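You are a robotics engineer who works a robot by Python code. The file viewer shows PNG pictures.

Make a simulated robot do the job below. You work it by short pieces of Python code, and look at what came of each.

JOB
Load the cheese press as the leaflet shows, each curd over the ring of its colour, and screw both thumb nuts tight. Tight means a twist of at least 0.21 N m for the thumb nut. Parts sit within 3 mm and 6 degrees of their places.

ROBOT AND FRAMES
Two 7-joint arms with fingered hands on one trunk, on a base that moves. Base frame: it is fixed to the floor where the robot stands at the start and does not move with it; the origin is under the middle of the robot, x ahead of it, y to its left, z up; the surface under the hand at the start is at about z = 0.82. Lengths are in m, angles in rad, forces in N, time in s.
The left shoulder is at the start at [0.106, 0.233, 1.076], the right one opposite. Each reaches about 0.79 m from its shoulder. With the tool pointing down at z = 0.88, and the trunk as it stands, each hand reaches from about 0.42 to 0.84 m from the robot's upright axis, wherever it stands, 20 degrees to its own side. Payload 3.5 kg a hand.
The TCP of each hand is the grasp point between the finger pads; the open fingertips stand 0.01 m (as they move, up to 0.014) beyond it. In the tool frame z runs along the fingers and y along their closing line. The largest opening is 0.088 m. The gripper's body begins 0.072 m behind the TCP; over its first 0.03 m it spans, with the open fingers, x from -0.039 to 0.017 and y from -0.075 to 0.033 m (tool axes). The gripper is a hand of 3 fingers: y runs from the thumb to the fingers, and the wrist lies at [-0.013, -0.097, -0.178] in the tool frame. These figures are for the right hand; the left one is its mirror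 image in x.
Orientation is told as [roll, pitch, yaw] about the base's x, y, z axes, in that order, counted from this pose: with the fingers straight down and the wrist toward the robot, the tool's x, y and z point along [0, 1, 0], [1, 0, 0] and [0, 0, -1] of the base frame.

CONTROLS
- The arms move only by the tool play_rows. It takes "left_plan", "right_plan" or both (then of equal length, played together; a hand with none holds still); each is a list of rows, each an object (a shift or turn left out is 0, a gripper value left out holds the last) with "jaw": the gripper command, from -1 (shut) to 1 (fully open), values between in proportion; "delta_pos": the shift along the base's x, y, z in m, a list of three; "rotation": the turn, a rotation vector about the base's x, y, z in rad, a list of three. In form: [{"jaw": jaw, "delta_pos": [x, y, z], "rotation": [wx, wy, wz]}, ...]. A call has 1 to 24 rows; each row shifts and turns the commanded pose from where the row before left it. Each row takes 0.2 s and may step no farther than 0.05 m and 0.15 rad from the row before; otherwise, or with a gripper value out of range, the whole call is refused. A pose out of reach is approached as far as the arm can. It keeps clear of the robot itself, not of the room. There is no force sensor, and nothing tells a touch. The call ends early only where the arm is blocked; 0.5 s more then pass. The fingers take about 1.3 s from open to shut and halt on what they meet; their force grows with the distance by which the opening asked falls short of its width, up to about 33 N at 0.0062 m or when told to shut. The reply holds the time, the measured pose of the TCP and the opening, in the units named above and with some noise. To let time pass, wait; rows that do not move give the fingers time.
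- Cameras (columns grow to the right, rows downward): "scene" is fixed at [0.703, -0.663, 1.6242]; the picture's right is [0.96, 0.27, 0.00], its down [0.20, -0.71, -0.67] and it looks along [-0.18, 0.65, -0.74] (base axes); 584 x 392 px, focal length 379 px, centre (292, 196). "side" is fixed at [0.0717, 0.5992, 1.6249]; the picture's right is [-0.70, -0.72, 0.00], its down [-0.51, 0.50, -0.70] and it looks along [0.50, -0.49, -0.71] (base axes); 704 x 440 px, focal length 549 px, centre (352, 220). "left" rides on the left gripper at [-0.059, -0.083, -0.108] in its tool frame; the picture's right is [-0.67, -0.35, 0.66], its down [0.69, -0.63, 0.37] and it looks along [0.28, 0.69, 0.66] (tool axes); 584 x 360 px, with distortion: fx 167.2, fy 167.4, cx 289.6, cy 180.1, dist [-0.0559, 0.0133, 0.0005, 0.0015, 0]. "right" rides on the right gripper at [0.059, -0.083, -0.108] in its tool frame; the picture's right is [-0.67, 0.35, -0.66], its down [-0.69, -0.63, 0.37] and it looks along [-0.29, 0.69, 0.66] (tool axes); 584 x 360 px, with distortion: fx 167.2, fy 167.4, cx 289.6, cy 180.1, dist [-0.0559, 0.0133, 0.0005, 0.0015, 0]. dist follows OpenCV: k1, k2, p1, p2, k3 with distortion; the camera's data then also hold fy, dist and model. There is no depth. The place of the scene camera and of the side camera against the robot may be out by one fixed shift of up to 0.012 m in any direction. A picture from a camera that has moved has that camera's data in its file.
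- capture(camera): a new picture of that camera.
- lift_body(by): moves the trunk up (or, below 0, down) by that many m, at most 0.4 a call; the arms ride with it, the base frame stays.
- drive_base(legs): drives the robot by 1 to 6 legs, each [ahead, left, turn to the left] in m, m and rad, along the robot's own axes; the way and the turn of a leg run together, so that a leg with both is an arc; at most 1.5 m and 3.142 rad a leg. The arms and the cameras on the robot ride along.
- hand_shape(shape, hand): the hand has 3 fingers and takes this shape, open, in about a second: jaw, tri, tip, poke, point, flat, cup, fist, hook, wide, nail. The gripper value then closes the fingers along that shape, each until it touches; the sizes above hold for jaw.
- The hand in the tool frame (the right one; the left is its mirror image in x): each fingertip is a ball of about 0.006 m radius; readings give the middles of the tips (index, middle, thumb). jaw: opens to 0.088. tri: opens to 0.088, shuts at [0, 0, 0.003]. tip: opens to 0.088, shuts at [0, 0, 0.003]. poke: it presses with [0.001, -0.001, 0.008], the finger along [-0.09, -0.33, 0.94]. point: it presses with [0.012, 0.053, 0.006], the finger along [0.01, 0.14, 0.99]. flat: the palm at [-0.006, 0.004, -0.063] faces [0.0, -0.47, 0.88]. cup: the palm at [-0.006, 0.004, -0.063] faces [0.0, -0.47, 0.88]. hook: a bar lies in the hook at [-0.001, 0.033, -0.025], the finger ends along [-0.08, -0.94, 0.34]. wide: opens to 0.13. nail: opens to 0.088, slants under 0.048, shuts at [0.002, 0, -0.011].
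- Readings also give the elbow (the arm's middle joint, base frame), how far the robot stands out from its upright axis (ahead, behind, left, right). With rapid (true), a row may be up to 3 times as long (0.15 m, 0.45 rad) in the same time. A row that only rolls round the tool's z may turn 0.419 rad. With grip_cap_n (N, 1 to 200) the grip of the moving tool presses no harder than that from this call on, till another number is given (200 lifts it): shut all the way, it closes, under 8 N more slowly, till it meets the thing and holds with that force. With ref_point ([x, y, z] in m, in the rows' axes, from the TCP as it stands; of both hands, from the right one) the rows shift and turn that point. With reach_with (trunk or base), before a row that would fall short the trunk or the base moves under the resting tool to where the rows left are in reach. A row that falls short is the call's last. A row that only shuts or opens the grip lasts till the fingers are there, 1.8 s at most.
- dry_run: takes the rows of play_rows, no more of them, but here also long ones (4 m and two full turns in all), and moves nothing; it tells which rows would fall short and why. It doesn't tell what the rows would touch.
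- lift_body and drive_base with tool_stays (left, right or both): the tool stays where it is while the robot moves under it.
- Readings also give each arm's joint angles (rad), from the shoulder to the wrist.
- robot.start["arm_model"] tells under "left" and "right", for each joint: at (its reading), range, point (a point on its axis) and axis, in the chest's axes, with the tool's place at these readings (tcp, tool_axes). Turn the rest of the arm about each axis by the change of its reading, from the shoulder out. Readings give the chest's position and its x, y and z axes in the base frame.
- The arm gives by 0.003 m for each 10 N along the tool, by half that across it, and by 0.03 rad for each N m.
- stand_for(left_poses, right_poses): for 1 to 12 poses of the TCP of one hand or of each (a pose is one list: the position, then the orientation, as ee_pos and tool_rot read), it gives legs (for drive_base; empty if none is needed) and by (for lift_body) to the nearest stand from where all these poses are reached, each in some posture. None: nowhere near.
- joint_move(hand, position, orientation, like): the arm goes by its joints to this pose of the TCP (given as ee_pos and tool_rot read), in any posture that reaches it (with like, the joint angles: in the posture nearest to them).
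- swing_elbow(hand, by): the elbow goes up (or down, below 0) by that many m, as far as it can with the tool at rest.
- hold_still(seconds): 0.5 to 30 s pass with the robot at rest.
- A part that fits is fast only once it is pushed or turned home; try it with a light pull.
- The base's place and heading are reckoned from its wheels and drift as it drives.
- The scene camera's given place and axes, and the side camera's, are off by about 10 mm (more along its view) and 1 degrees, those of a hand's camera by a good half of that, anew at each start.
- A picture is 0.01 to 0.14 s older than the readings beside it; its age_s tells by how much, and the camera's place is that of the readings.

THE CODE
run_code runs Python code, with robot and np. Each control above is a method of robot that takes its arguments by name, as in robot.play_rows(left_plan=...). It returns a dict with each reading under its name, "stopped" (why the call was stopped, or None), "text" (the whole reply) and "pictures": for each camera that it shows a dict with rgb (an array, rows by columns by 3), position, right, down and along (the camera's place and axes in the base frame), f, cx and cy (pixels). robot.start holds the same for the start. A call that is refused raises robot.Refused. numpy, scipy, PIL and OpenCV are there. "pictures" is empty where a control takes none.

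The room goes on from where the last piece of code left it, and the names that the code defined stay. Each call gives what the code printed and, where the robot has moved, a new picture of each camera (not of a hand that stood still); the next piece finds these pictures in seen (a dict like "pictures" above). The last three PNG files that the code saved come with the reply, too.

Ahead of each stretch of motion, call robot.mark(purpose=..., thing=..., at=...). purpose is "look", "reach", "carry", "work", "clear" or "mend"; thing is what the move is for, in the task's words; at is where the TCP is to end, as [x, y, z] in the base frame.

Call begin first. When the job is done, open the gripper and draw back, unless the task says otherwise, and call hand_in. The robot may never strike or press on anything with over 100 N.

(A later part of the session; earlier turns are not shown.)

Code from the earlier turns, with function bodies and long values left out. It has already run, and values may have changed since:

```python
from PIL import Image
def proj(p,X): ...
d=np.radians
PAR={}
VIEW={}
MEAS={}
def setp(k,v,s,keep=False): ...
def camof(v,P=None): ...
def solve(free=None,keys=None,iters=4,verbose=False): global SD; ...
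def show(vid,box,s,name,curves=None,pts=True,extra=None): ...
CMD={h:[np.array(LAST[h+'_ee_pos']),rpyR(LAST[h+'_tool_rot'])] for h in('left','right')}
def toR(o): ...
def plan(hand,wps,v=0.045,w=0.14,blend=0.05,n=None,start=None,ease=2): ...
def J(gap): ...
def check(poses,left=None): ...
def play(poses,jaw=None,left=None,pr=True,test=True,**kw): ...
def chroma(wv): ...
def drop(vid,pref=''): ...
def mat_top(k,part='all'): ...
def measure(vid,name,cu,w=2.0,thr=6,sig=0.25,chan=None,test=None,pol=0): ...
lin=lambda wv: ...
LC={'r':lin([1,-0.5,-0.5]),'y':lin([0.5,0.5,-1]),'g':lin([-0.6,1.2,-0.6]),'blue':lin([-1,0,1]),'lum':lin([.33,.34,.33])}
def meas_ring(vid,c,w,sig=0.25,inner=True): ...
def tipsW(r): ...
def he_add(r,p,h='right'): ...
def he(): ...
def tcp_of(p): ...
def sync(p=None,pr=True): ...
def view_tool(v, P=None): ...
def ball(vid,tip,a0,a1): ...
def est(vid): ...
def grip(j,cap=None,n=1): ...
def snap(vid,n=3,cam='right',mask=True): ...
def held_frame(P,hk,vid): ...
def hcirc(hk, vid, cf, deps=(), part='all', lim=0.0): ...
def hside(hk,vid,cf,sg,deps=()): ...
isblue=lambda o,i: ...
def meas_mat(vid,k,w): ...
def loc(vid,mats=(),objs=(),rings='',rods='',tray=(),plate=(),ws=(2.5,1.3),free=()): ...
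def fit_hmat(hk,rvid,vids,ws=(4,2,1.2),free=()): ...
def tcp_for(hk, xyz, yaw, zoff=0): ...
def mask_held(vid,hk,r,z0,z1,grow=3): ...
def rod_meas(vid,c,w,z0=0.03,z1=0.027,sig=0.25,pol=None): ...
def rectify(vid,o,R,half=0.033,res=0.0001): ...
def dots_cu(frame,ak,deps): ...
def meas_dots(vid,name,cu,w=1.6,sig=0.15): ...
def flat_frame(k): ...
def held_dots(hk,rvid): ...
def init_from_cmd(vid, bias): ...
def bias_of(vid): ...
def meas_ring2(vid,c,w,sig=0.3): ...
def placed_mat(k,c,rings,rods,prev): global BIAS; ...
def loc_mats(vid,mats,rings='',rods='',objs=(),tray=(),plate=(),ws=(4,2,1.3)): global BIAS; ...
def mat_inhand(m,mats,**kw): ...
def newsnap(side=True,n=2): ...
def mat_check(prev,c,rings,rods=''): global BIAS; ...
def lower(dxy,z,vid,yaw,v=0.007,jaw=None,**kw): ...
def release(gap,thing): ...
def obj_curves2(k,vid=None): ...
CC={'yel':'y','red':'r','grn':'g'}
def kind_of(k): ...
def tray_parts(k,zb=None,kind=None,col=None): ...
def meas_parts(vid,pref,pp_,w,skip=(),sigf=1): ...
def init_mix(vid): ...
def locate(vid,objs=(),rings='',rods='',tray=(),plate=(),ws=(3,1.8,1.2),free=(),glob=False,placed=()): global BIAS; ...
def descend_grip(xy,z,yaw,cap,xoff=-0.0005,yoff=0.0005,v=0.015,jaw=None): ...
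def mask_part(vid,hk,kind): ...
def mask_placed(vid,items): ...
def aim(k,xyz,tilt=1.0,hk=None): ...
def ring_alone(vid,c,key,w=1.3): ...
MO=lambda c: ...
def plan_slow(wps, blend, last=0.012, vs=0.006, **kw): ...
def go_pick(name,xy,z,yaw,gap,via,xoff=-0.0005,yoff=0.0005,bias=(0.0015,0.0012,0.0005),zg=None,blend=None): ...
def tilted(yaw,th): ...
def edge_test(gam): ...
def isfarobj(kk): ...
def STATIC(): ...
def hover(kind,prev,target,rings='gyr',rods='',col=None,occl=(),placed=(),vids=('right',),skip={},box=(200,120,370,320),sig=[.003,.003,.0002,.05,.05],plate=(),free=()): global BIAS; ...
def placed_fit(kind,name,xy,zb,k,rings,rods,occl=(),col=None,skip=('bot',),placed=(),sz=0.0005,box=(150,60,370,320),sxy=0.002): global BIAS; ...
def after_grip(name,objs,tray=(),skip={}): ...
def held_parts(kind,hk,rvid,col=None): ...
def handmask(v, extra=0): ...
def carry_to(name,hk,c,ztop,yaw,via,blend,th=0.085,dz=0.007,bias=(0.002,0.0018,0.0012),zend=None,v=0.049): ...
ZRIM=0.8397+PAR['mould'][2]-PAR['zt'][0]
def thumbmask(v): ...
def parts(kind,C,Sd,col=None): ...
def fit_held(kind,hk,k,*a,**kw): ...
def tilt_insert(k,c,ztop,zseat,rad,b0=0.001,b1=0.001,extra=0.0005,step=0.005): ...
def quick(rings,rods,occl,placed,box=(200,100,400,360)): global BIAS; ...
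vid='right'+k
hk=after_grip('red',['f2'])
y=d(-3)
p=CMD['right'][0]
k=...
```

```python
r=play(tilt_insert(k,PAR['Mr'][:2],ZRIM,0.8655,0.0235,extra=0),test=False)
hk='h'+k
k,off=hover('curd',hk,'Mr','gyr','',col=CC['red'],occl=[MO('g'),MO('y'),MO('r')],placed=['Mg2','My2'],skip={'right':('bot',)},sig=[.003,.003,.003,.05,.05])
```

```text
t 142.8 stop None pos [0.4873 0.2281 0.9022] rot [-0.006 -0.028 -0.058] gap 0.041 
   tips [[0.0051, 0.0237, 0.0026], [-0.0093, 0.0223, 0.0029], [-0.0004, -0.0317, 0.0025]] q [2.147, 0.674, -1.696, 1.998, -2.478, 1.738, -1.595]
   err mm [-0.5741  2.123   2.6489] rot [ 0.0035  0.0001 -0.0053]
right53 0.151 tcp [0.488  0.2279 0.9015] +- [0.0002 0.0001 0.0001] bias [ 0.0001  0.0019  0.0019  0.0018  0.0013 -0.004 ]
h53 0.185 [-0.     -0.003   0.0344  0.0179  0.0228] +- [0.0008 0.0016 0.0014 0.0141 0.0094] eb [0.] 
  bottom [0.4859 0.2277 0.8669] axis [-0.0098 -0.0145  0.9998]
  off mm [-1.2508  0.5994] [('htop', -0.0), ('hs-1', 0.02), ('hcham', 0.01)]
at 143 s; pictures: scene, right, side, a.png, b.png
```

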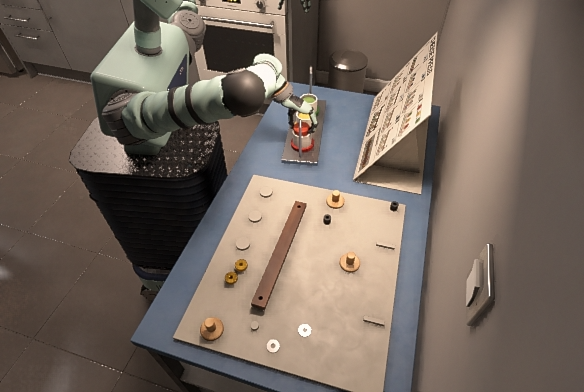

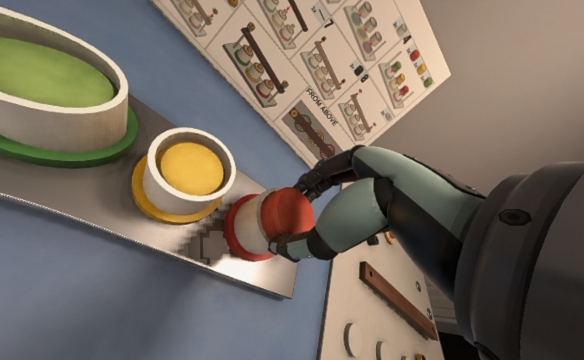

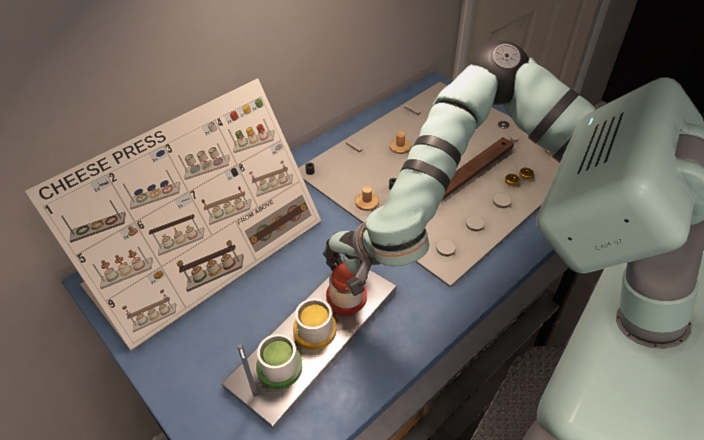

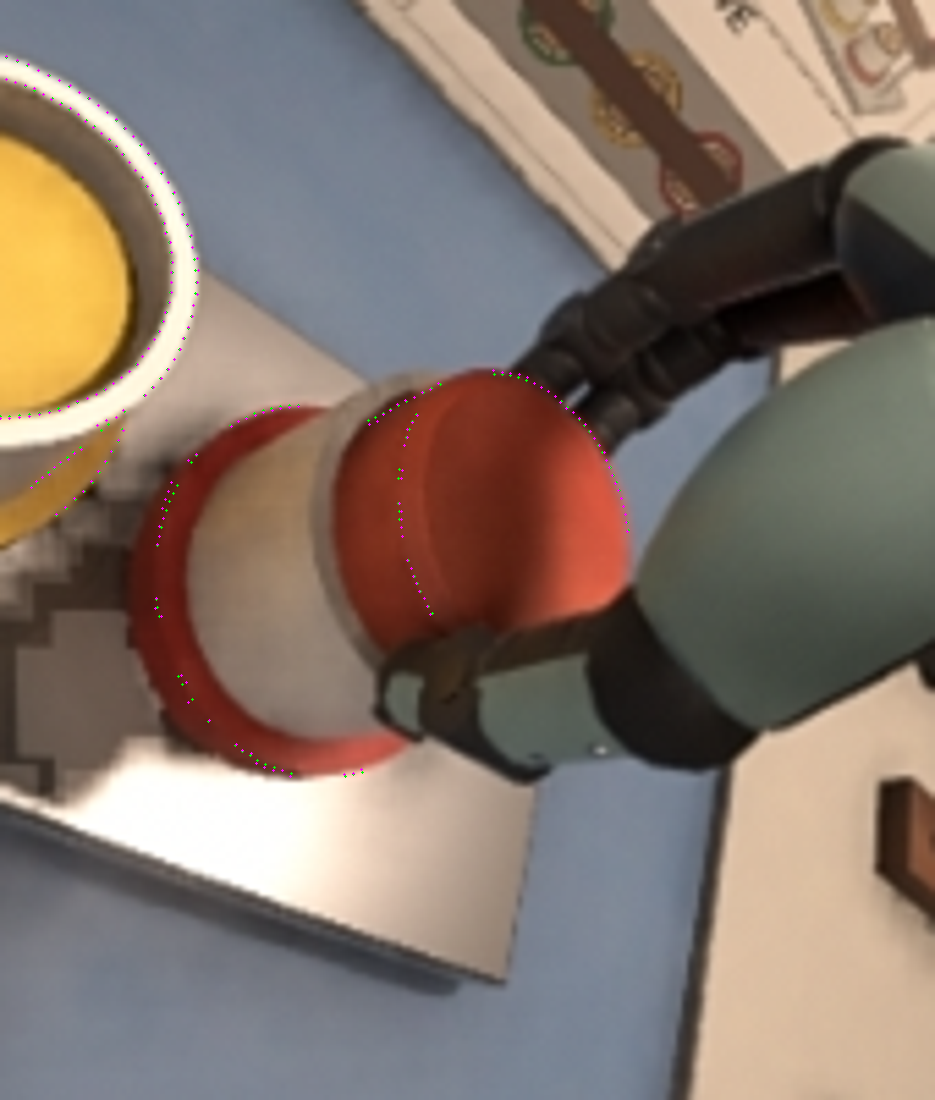

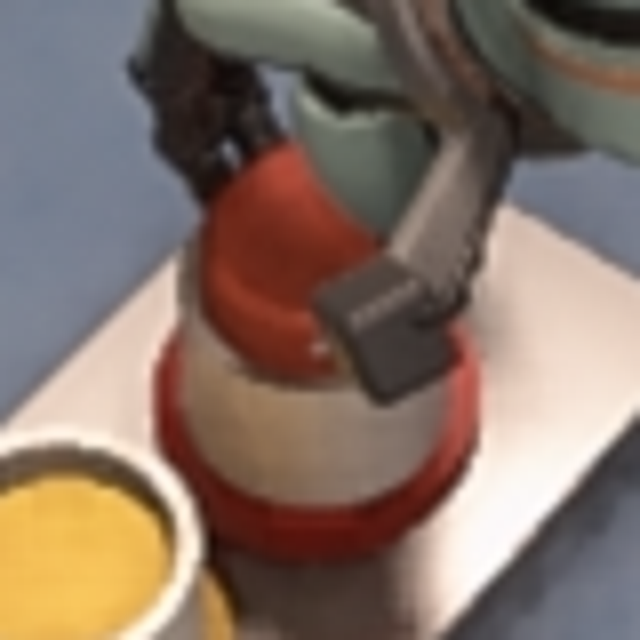

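```python
r=release(0.062,'red curd')
k=newsnap(); print(k)
placed_fit('mould','Mr2',PAR['Mr'][:2],PAR['Mr'][2],k,'gyr','',[MO('g'),MO('y'),MO('r')],placed=['Mg2','My2'],sz=0.0003,box=(130,110,380,310))
a=show('right46',(90,0,200,110),6,None,pts=False); b=show('right51',(160,30,270,140),6,None,pts=False)
Image.fromarray(np.hstack([a,b])).save('a.png')
print(PAR['fol'],PAR['folb'],PAR['f1'],PAR['f2'],PAR['f3'])
```

```text
t 144.0 stop None pos [0.4873 0.228  0.9025] rot [-0.008 -0.025 -0.057] gap 0.0625 
   tips [[0.005, 0.037, 0.003], [-0.0084, 0.0353, 0.0041], [0.0004, -0.0384, 0.0024]] q [2.147, 0.675, -1.696, 1.998, -2.478, 1.738, -1.597]
54
Mr2 0.089 [0.4881 0.2282 0.8399] [0.0002 0.0001 0.0002] off mm [0.9426 1.0888] bias [ 0.0001  0.0018  0.002   0.0014  0.0031 -0.0037]
[0.024  0.0098 0.8351 0.8654] [0.0044] [0.6336 0.0285] [ 0.7052 -0.1534] [ 0.4517 -0.3903]
at 144 s; pictures: scene, right, side, b.png, a.png
```

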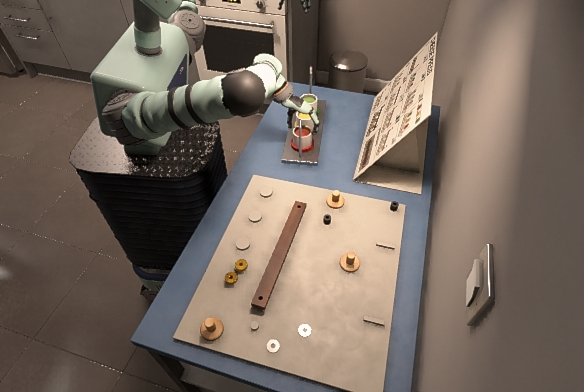

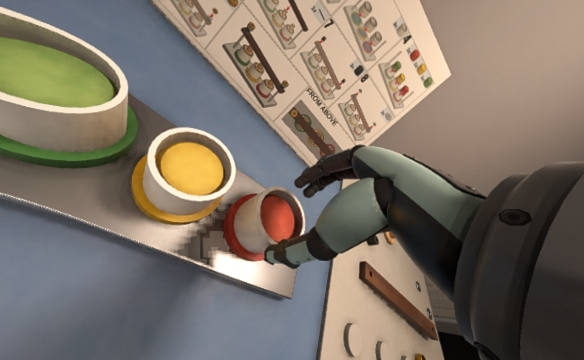

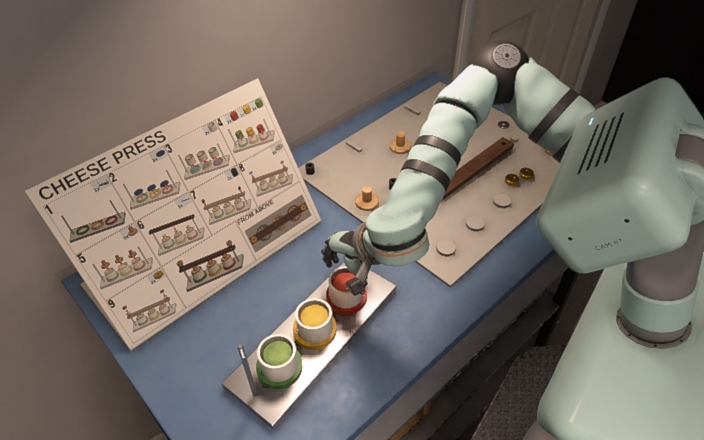

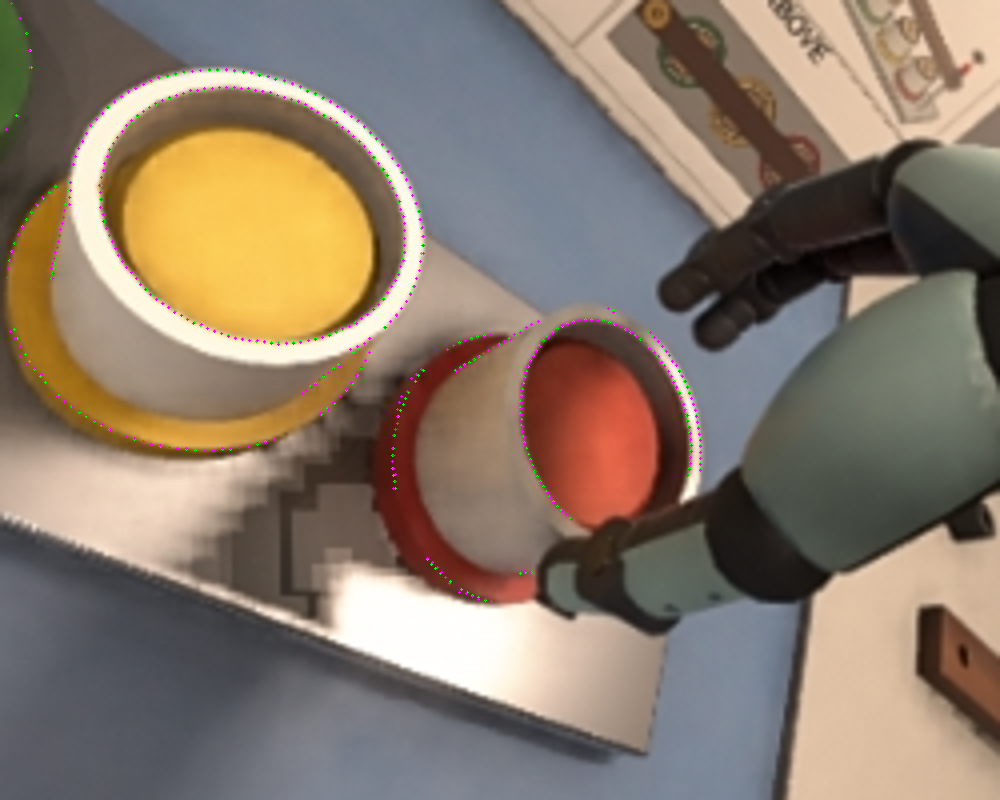

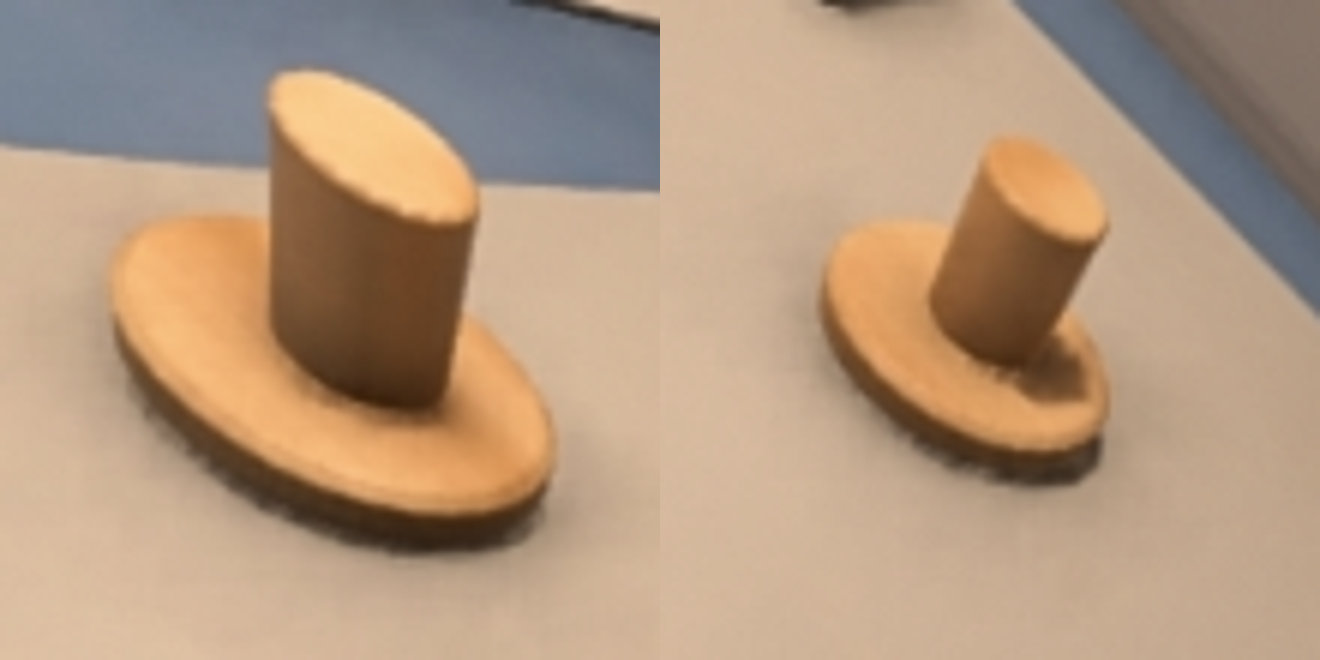

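```python
_parts1=parts
setp('fol2',[0.024,0.0098,0.0065,0.038,0.001,0.0072],[0.001,0.001,0.002,0.002,0.002,0.002])  # R, r, side top, knob top, side bottom, far silhouette height
def parts(kind,C,Sd,col=None):
    if kind!='fol': return _parts1(kind,C,Sd,col)
    dp=['fol2']; F=lambda P:P['fol2']; o={}
    o['far']=(C(lambda P:(F(P)[5],F(P)[0]),dp,'far',0.05),dict(chan=LC['or'],pol=1,thr=7))
    o['cham']=(C(lambda P:(F(P)[2],F(P)[0]),dp,'near',0.25),dict(chan=LC['lum'],pol=1,thr=8))
    o['bot']=(C(lambda P:(F(P)[4],F(P)[0]),dp,'near',0.25),dict(chan=LC['lum'],pol=-1,thr=8,sig=0.5))
    o['top']=(C(lambda P:(F(P)[3],F(P)[1]),dp,'far',0.05),dict(thr=7))
    o['topn']=(C(lambda P:(F(P)[3]-0.0003,F(P)[1]),dp,'near',0.15),dict(chan=LC['lum'],pol=1,thr=8))
    for sg in(1,-1): o['s%d'%sg]=(Sd(lambda P:(0.012,F(P)[3]-0.003,F(P)[1]),sg,dp),dict(thr=7,sig=0.3))
    return o
for key in list(MEAS):
    if key[1][:2] in('f1','f2','f3'): MEAS.pop(key)
fv={}
for v_ in VIEW:
    if v_.startswith('right') and v_[5:].isdigit() and int(v_[5:])>=20:
        T,R=view_tool(v_); q=camof(VIEW[v_])
        for f in('f1','f2','f3'):
            X=np.r_[PAR[f],0.845]; uv=proj(q,X[None])[0]; dd=np.linalg.norm(X-q['position'])
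            if 20<uv[0]<564 and 20<uv[1]<340 and dd<0.3 and ((X-q['position'])@q['R'][:,2])/dd>0.4 and not VIEW[v_]['mask'][int(uv[1]),int(uv[0])]: fv.setdefault(f,[]).append((v_,round(dd,2)))
print(fv)
for w in(2,1.3):
    for f in fv:
        for v_,_ in fv[f]: meas_parts(v_,f,tray_parts(f),w)
    e=solve(['fol2','f1','f2','f3'],iters=3); print(e,PAR['fol2'],SD['fol2'],PAR['f1'],PAR['f2'],PAR['f3'])
a=show('right46',(90,0,200,110),6,None); b=show('right51',(160,30,270,140),6,None)
Image.fromarray(np.hstack([a,b])).save('a.png')
```

```text
{'f1': [('right30', np.float64(0.16)), ('right31', np.float64(0.13)), ('right45', np.float64(0.22)), ('right46', np.float64(0.2))], 'f2': [('right40', np.float64(0.16)), ('right41', np.float64(0.14)), ('right50', np.float64(0.23)), ('right51', np.float64(0.21))]}
0.17774665703509562 [0.0243 0.0098 0.0071 0.0389 0.0007 0.0079] [0.     0.     0.0001 0.     0.0002 0.0001] [0.6336 0.0283] [ 0.7052 -0.1534] [ 0.4517 -0.3903]
0.16874093483151686 [0.0243 0.0098 0.0071 0.0389 0.0007 0.0079] [0.     0.     0.0001 0.     0.0002 0.0001] [0.6336 0.0283] [ 0.7052 -0.1534] [ 0.4517 -0.3903]
at 144 s; pictures: a.png
```

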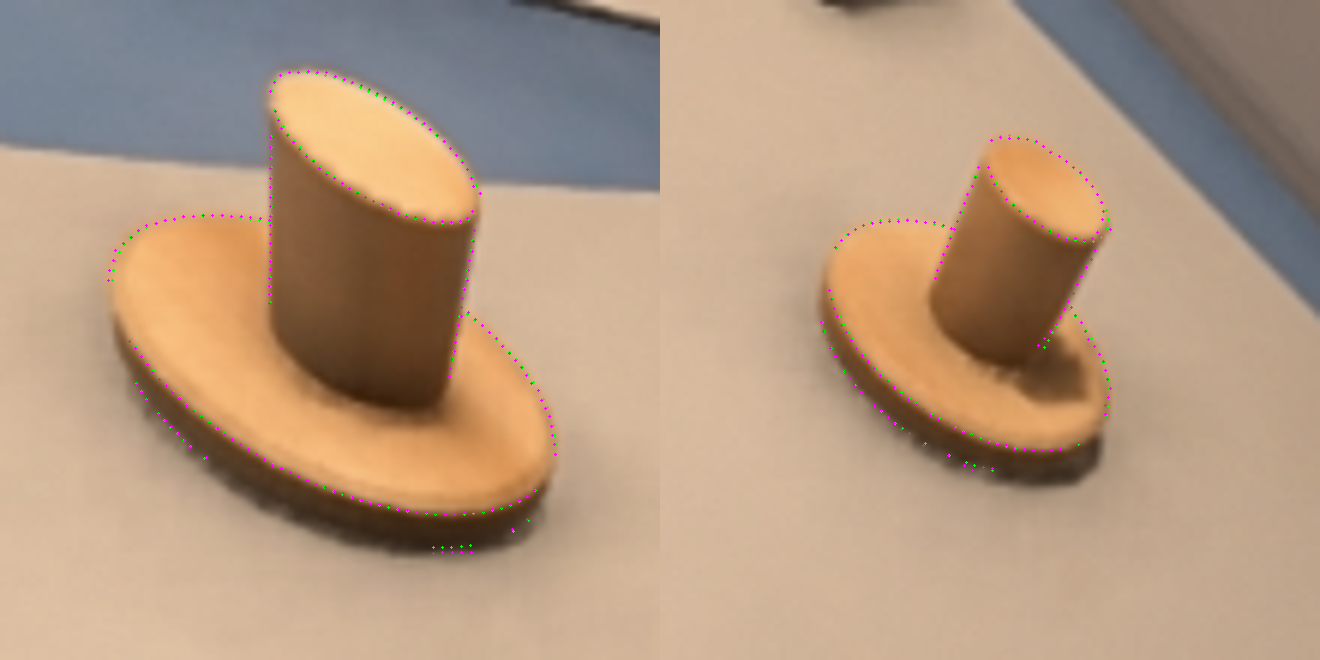

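```python
y=d(5)
p=CMD['right'][0]
r=go_pick('follower',PAR['f1'],0.884,y,0.04,[((p[0]+0.003,p[1]+0.002,1.008),d(-3)),((0.585,0.125,1.008),d(0)),((0.632,0.027,0.94),y)],xoff=-0.0012,zg=0.857,blend=[0.03,0.05,0.04])
k=newsnap(); vid='right'+k; init_mix(vid); print(k)
locate(vid,['f1','f2','sp1','sp2'],rings='r',rods='A',placed=['Mr2'])
show(vid,(100,20,420,360),3.3,'a.png')
```

```text
t 147.0 stop None pos [0.632  0.0292 0.8846] rot [0.007 0.    0.082] gap 0.0397 
   tips [[0.005, 0.0266, 0.0041], [-0.0097, 0.0273, 0.0029], [-0.0007, -0.0272, 0.0029]] q [1.861, 1.286, -1.67, 1.888, -2.374, 1.183, -2.135]
   err mm [0.473 0.917 1.1  ] rot [ 0.007   0.0006 -0.0053]
55
right55 0.137 tcp [0.6321 0.0291 0.8841] bias [ 0.0006  0.0008  0.0006  0.0089  0.0012 -0.0053]
at 147 s; pictures: scene, right, side, a.png
```

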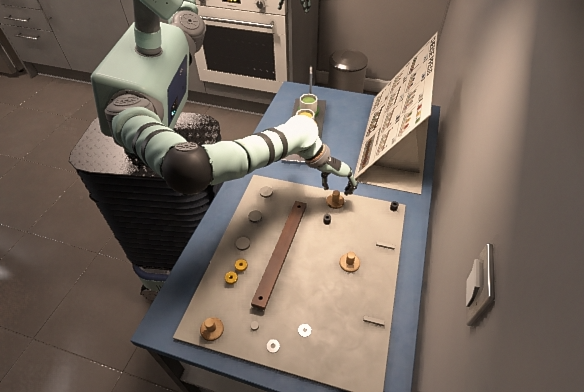

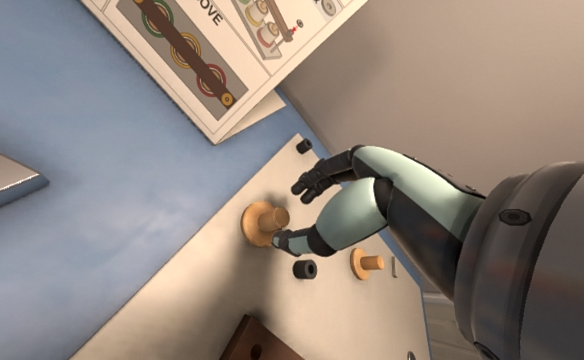

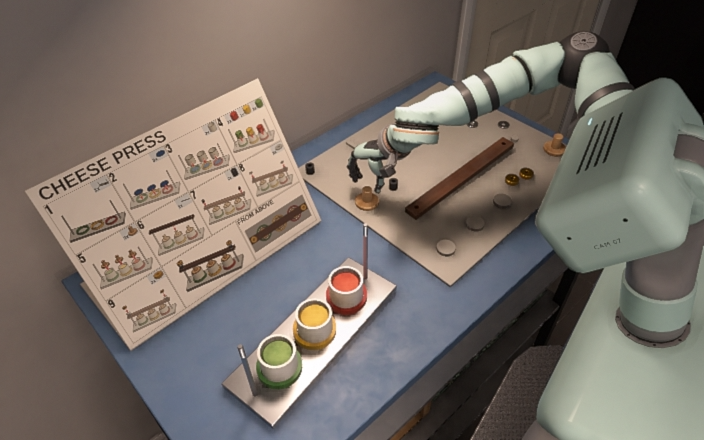

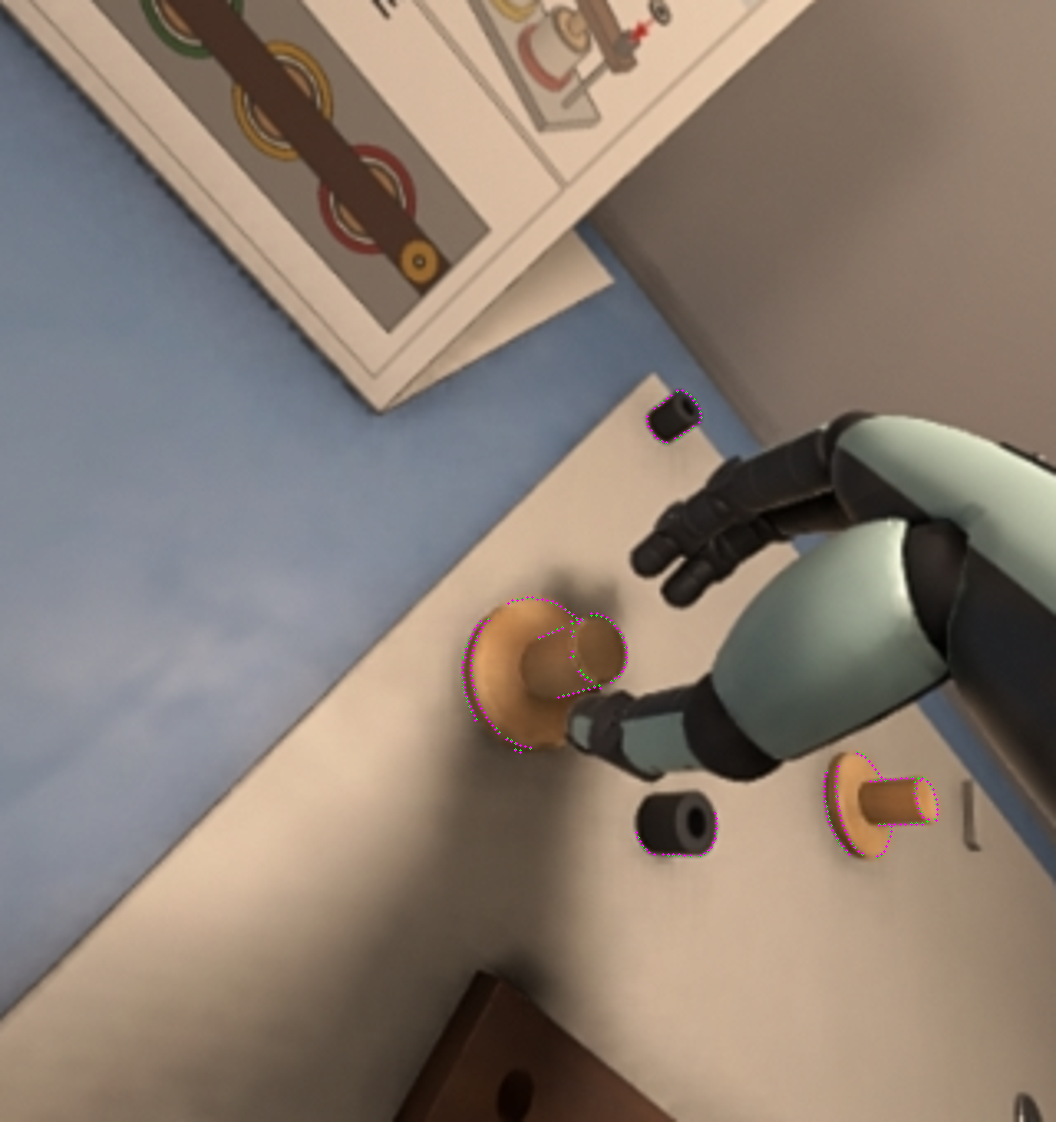

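```python
r=descend_grip(PAR['f1'],0.857,y,8,xoff=-0.0018,yoff=0.0003,jaw=J(0.034))
hk=after_grip('f1',['f2','sp1','sp2'])
print(hk)
```

```text
t 148.1 stop None pos [0.634  0.0304 0.8575] rot [0.007 0.    0.082] gap 0.0341 
   tips [[0.0046, 0.0229, 0.0021], [-0.0095, 0.0231, 0.0035], [0.0004, -0.0229, 0.0022]] q [1.806, 1.255, -1.679, 1.873, -2.429, 1.152, -2.08]
   err mm [1.4101 1.1379 1.1245] rot [ 0.007   0.0006 -0.0053]
t 149.7 stop None pos [0.6342 0.03   0.858 ] rot [0.007 0.    0.082] gap 0.0146 
   tips [[0.0059, 0.0114, 0.0035], [-0.0091, 0.0123, 0.0037], [-0.0002, -0.0144, 0.0018]] q [1.808, 1.257, -1.677, 1.873, -2.428, 1.152, -2.082]
right56 0.122 tcp [0.6337 0.0304 0.8579] bias [ 0.0011  0.0012  0.0016  0.0091  0.     -0.0038]
before [-0.0024 -0.0003  0.0313  0.0007 -0.0091]
h56 0.16 [-0.0038  0.0016  0.0314  0.0031 -0.015 ] +- [0.0002 0.0002 0.0003 0.0038 0.0038] eb [0.0002] 
  bottom [0.6357 0.027  0.8265] axis [0.0018 0.0061 1.    ]
h56
at 150 s; pictures: scene, right, side, c.png
```

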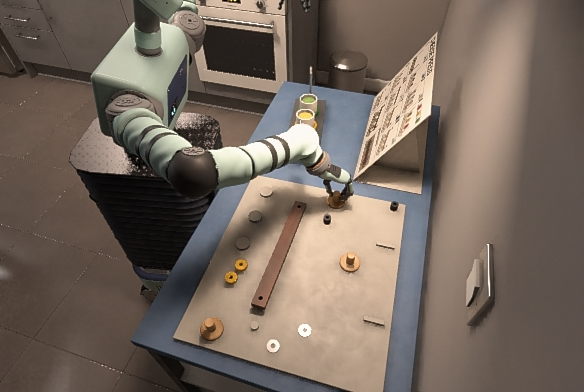

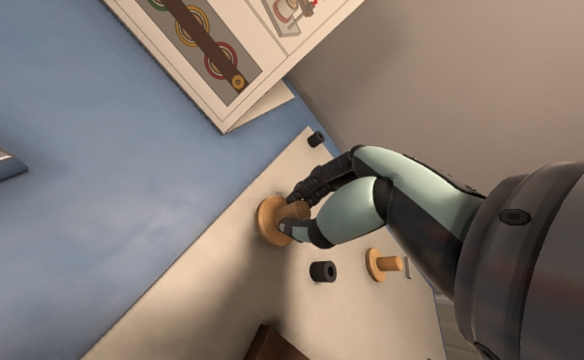

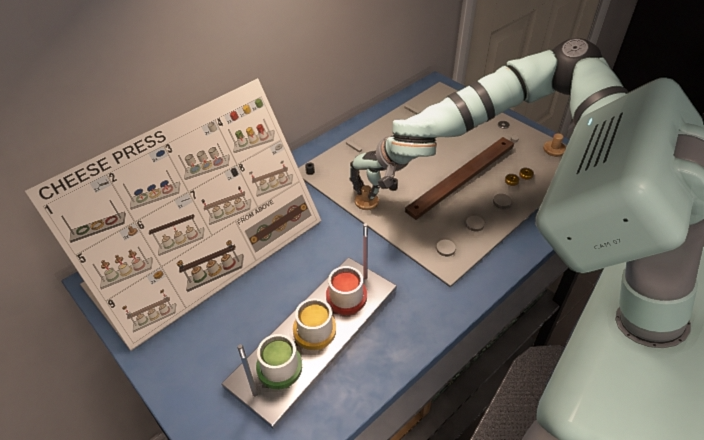

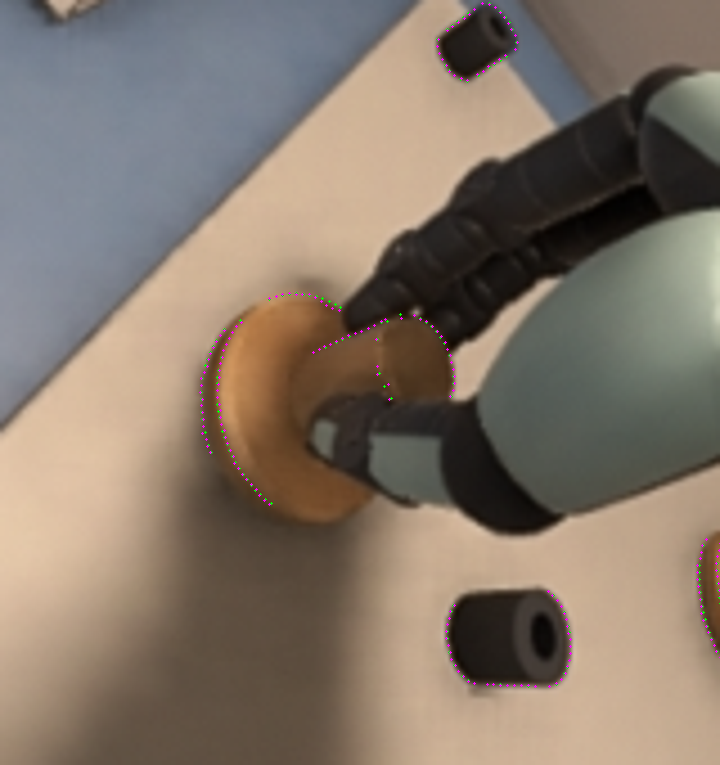

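```python
y=d(25); p=CMD['right'][0]
r=carry_to('follower',hk,PAR['Mg2'][:2],ZRIM,y,lambda T,Rt:[((p[0]-0.003,p[1],0.92),d(5)),((0.59,0.17,0.97),d(14)),((0.54,0.32,0.975),tilted(d(22),0.04)),(T+[0.003,0,0.035],Rt)],[0.04,0.08,0.05,0.03],th=0.07,zend=0.911,bias=(0.001,0.0015,0.0012))
k,off=hover('fol',hk,'Mg2','gyr','B',occl=[MO('g'),MO('y'),MO('r')],placed=['Mg2','My2','Mr2'],free=['Mg2'])
print(k,PAR['Mg2'])
```

```text
16 t 153.2 stop None pos [0.4626 0.3995 0.9277] rot [0.003 0.067 0.432] gap 0.0137 
   tips [[0.0046, 0.0099, 0.003], [-0.0097, 0.0121, 0.0033], [-0.0002, -0.0144, 0.0018]] q [2.178, 0.298, -1.555, 1.456, -2.21, 1.445, -2.087]
   err mm [-0.0347  2.8231  2.4591] rot [ 0.004  -0.0015 -0.0045]
right57 0.114 tcp [0.4632 0.399  0.9275] +- [0.0002 0.0002 0.0002] bias [ 0.0005  0.0023  0.0023  0.0017 -0.001  -0.003 ]
h57 0.154 [-0.0031  0.0008  0.0314  0.031   0.0305] +- [0.0002 0.0002 0.0002 0.0049 0.0062] eb [0.] 
  bottom [0.4632 0.3957 0.8961] axis [0.1033 0.0129 0.9946]
  off mm [-2.3218  0.9083] [('hfar', -0.02), ('hcham', 0.01), ('hbot', 1.01), ('htop', 0.01), ('htopn', 0.01), ('hs-1', -0.1)]
57 [0.4656 0.3948 0.8401]
at 153 s; pictures: scene, right, side, a.png, b.png
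```

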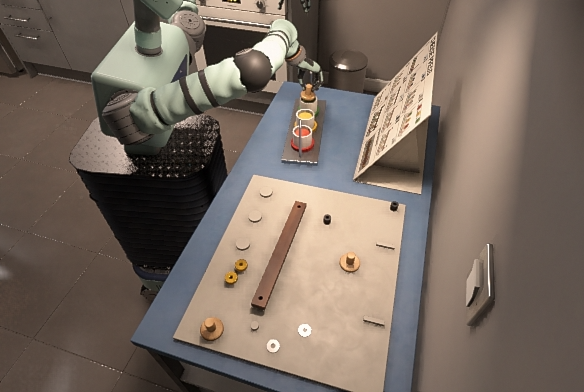

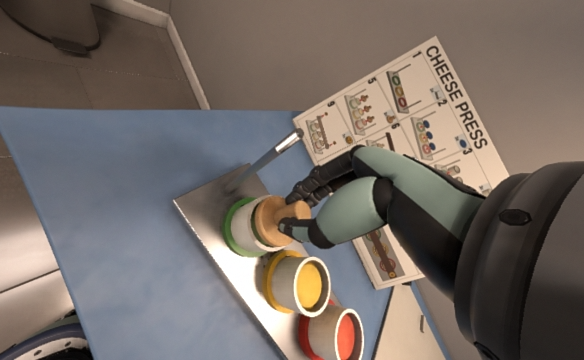

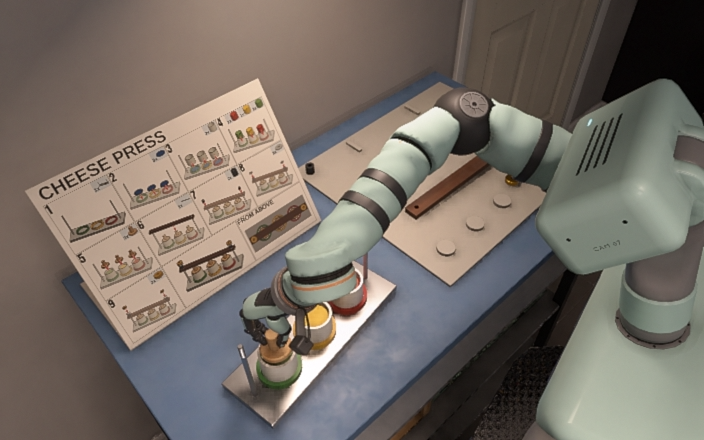

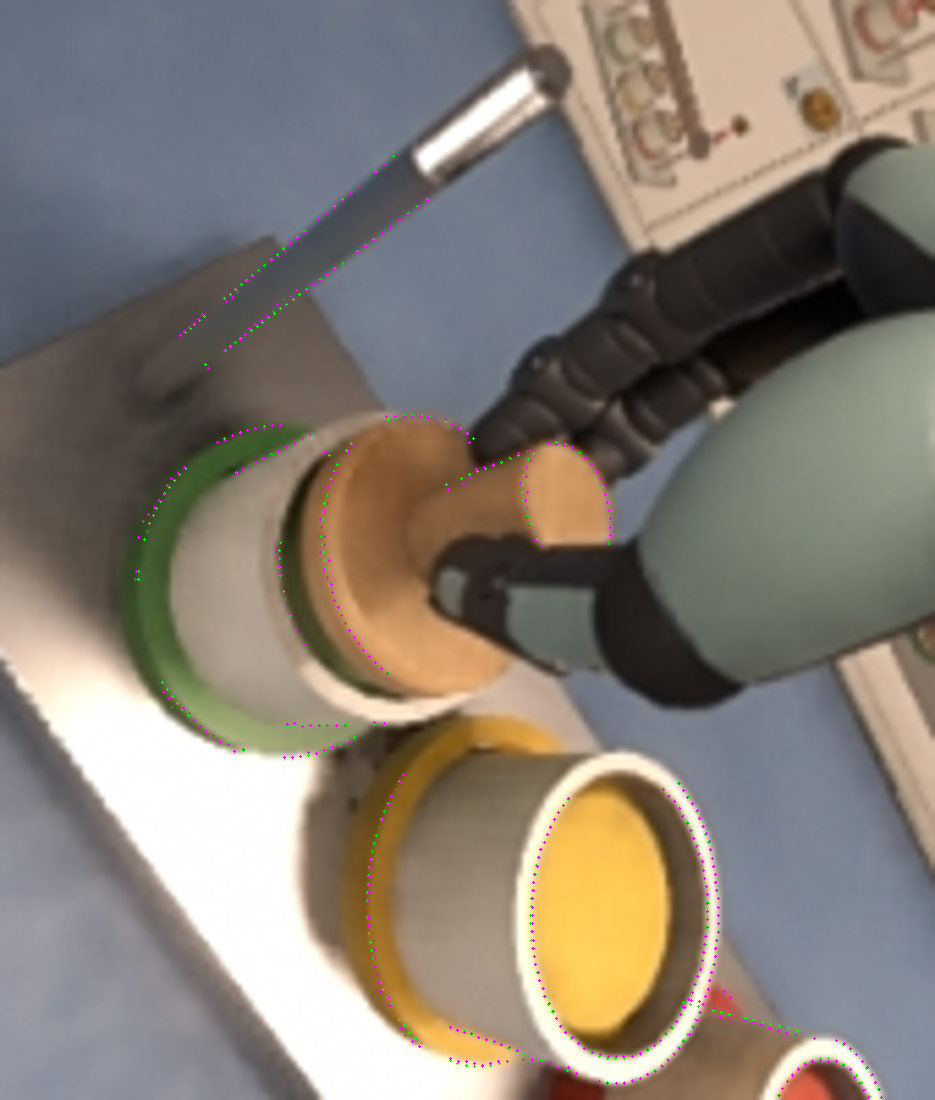

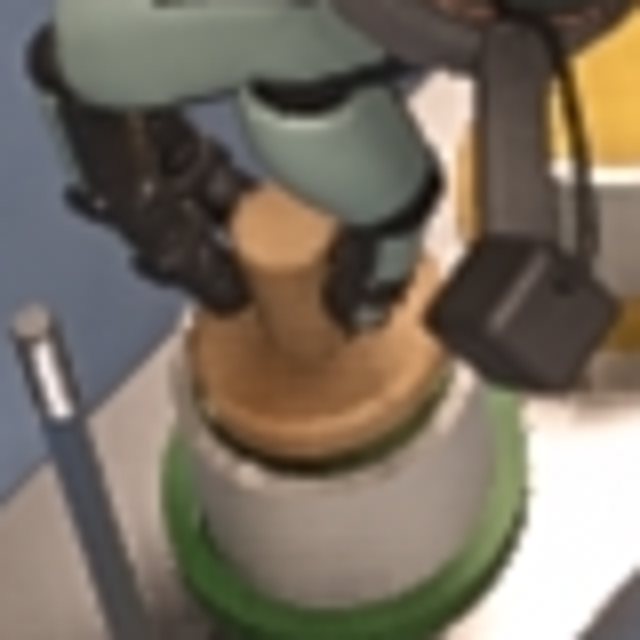

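```python
r=play(tilt_insert(k,PAR['Mg2'][:2],ZRIM,0.8802,0.0235,extra=0.0002),test=False)
hk='h'+k
k,off=hover('fol',hk,'Mg2','gyr','B',occl=[MO('g'),MO('y'),MO('r')],placed=['My2','Mr2'],skip={'right':('bot','cham','far')},sig=[.002,.002,.002,.05,.05])
```

```text
t 155.1 stop None pos [0.4608 0.3967 0.9106] rot [-0.028 -0.027  0.431] gap 0.0134 
   tips [[0.0046, 0.0099, 0.003], [-0.0088, 0.0125, 0.0032], [-0.0002, -0.0144, 0.0018]] q [2.154, 0.286, -1.592, 1.536, -2.37, 1.461, -1.967]
   err mm [-0.9147  1.3371  1.6044] rot [ 0.0027  0.0035 -0.0046]
right58 0.126 tcp [0.4618 0.3964 0.9104] +- [0.0002 0.0002 0.0002] bias [ 0.0001  0.001   0.0014  0.0049  0.0038 -0.0034]
h58 0.16 [-0.0031  0.0011  0.0315  0.0398  0.0404] +- [0.0009 0.0012 0.0011 0.0144 0.0104] eb [-0.] 
  bottom [0.4652 0.3936 0.8791] axis [ 0.017  -0.0082  0.9998]
  off mm [-0.3167 -1.1789] [('htop', 0.0), ('htopn', -0.05), ('hs-1', -0.09)]
at 155 s; pictures: scene, right, side, a.png, b.png
```

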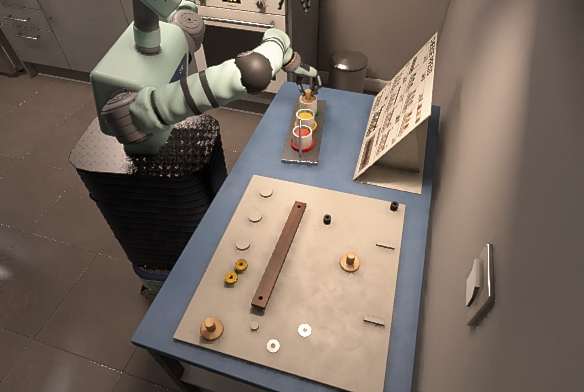

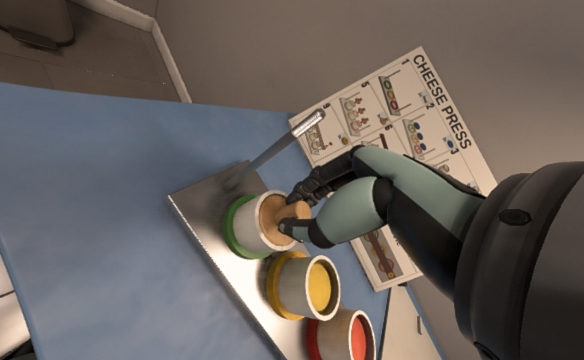

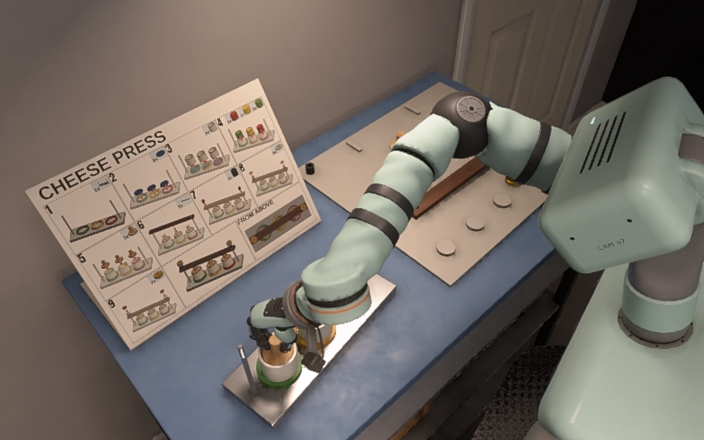

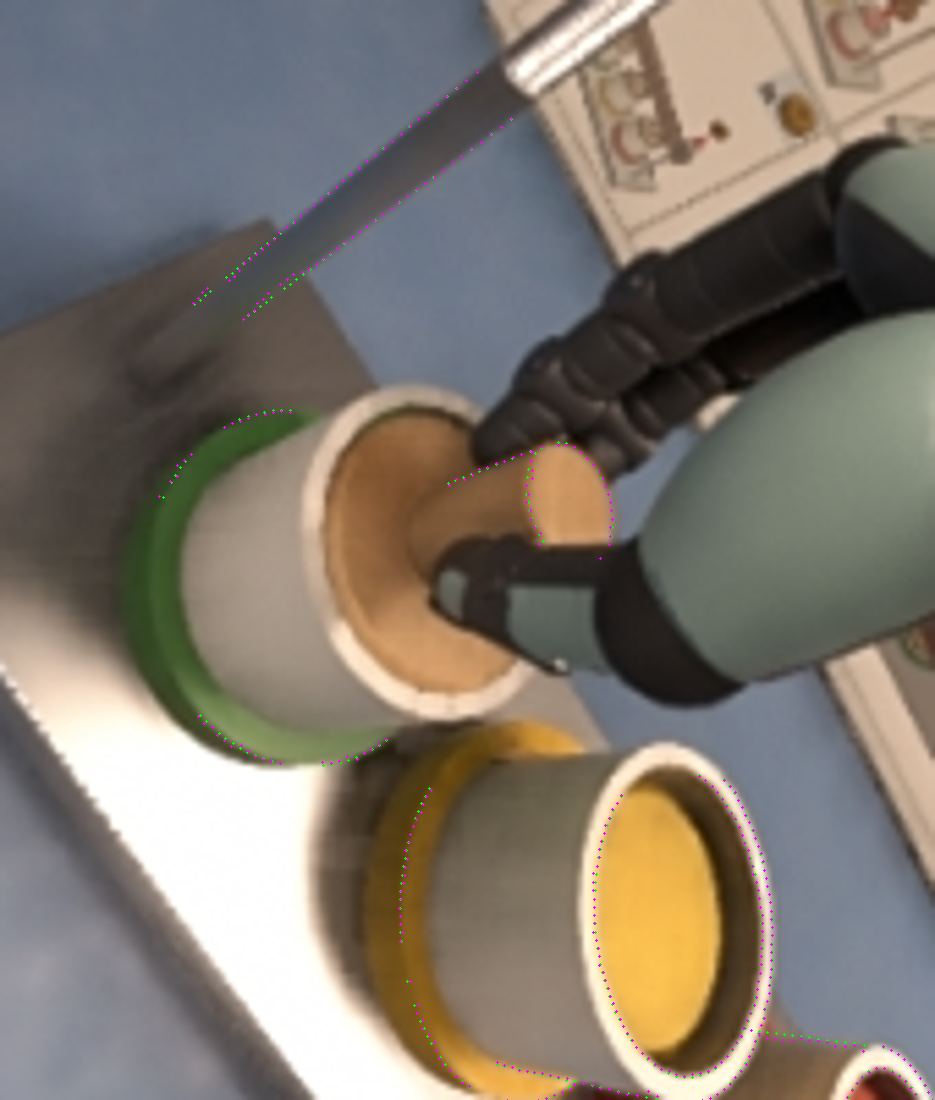

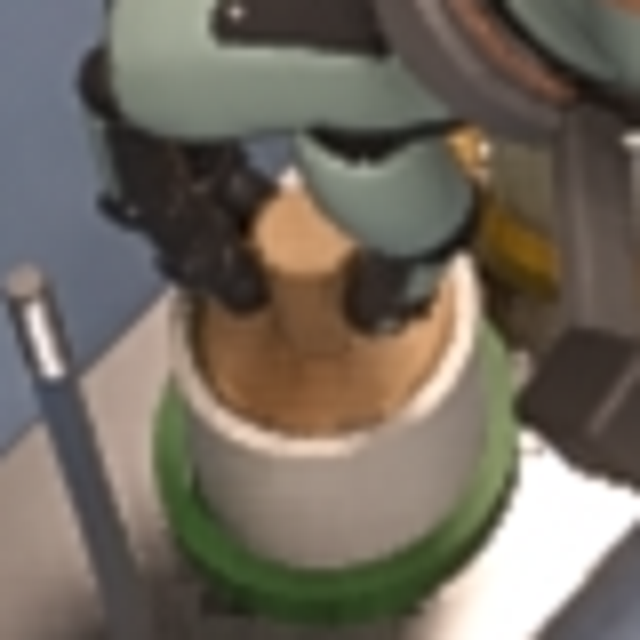

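```python
r=release(0.04,'follower')
k=newsnap(); print(k)
placed_fit('mould','Mg3',PAR['Mg2'][:2],PAR['Mg2'][2],k,'gyr','B',[MO('g'),MO('y'),MO('r')],placed=['My2','Mr2'],sz=0.0003,box=(170,90,380,330),skip=('bot','in'))
placed_fit('fol','Fg',PAR['Mg3'][:2],0.8795,k,'gyr','B',[MO('g'),MO('y'),MO('r')],placed=['My2','Mr2'],sz=0.001,box=(200,120,360,300),skip=('bot','cham','far'),sxy=0.0006)
p=CMD['right'][0]
for yy in (0,-10,-20):
    y=d(yy)
    print(yy,check(plan('right',[((p[0]+0.003,p[1],0.96),d(25)),((0.54,0.32,0.975),d(20)),((0.595,0.16,0.97),d(10)),((0.70,-0.153,0.93),y),((0.704,-0.153,0.856),y)])))
```

```text
t 156.6 stop None pos [0.4611 0.3977 0.91  ] rot [-0.028 -0.025  0.433] gap 0.0392 
   tips [[0.0049, 0.026, 0.0031], [-0.0093, 0.0257, 0.0033], [0.0002, -0.0273, 0.0029]] q [2.154, 0.284, -1.592, 1.536, -2.37, 1.461, -1.969]
59
Mg3 0.086 [0.4653 0.3949 0.84  ] [0.0003 0.0001 0.0002] off mm [-0.2909  0.0395] bias [-0.0003  0.0014  0.0006  0.0022  0.006  -0.0021]
Fg 0.114 [0.4654 0.3944 0.8799] [0.0004 0.0001 0.0003] off mm [ 0.1528 -0.4899] bias [-0.0002  0.0014  0.0005  0.002   0.0058 -0.0032]
0 every row is in reach
-10 every row is in reach
-20 every row is in reach
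at 157 s; pictures: scene, right, side, b.png
```

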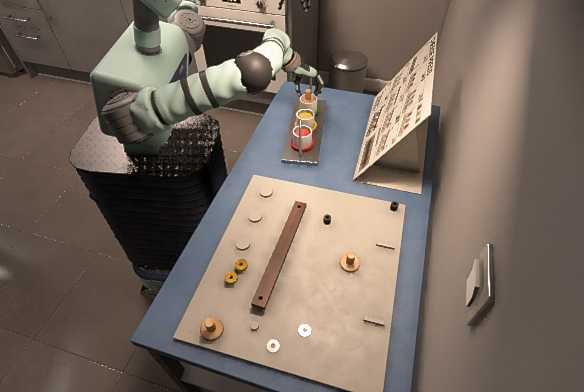

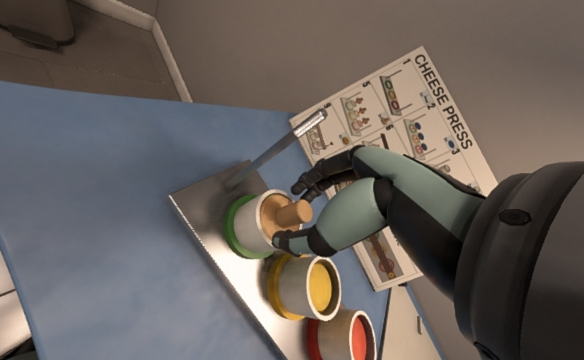

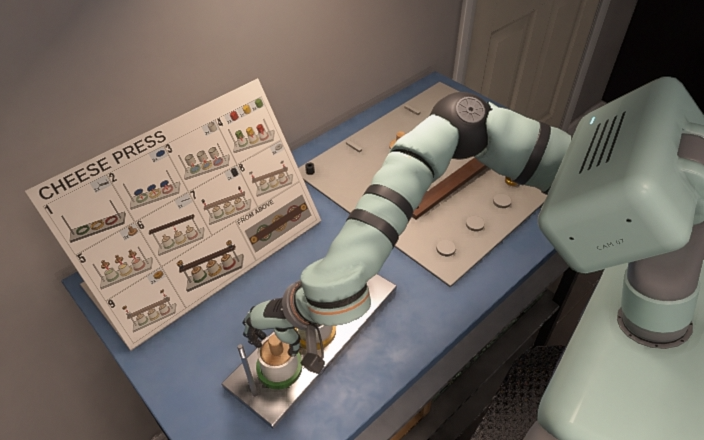

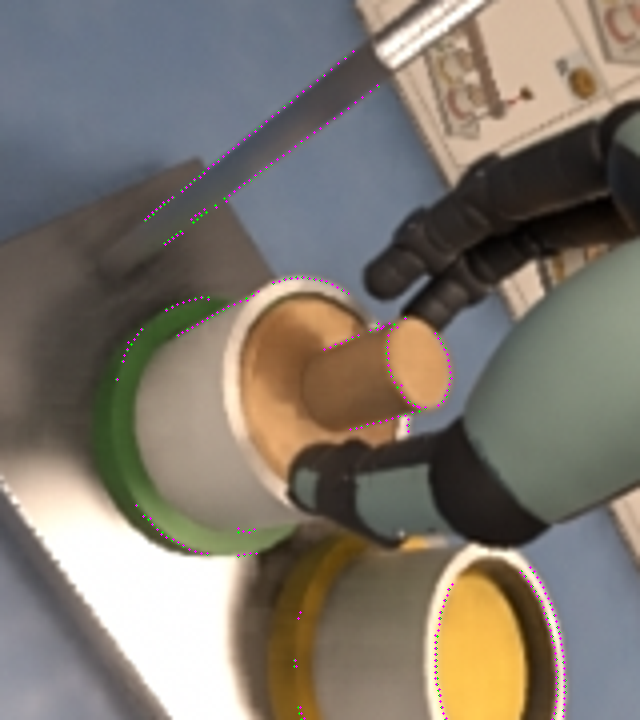

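```python
y=d(-3)
p=CMD['right'][0]
r=go_pick('follower',PAR['f2'],0.884,y,0.04,[((p[0]+0.002,p[1],0.96),d(25)),((0.54,0.32,0.975),d(20)),((0.595,0.16,0.97),d(10)),((0.702,-0.153,0.93),y)],xoff=-0.0018,zg=0.857,blend=[0.03,0.05,0.08,0.04])
k=newsnap(); vid='right'+k; init_mix(vid); print(k)
locate(vid,['f2','sp1','sp2'])
show(vid,(100,20,420,360),3.3,'a.png')
```

```text
t 161.4 stop None pos [ 0.7031 -0.1519  0.8842] rot [ 0.006  0.004 -0.057] gap 0.0392 
   tips [[0.0049, 0.026, 0.0031], [-0.0093, 0.0257, 0.0033], [0.0002, -0.0273, 0.0029]] q [1.686, 1.463, -1.62, 1.496, -2.051, 0.935, -2.553]
   err mm [-0.2241  0.8864  0.7   ] rot [ 0.0062  0.0037 -0.0047]
60
right60 0.148 tcp [ 0.7049 -0.1526  0.8836] bias [ 0.0015  0.0002  0.0001  0.0049  0.0016 -0.0047]
at 161 s; pictures: scene, right, side, a.png
```

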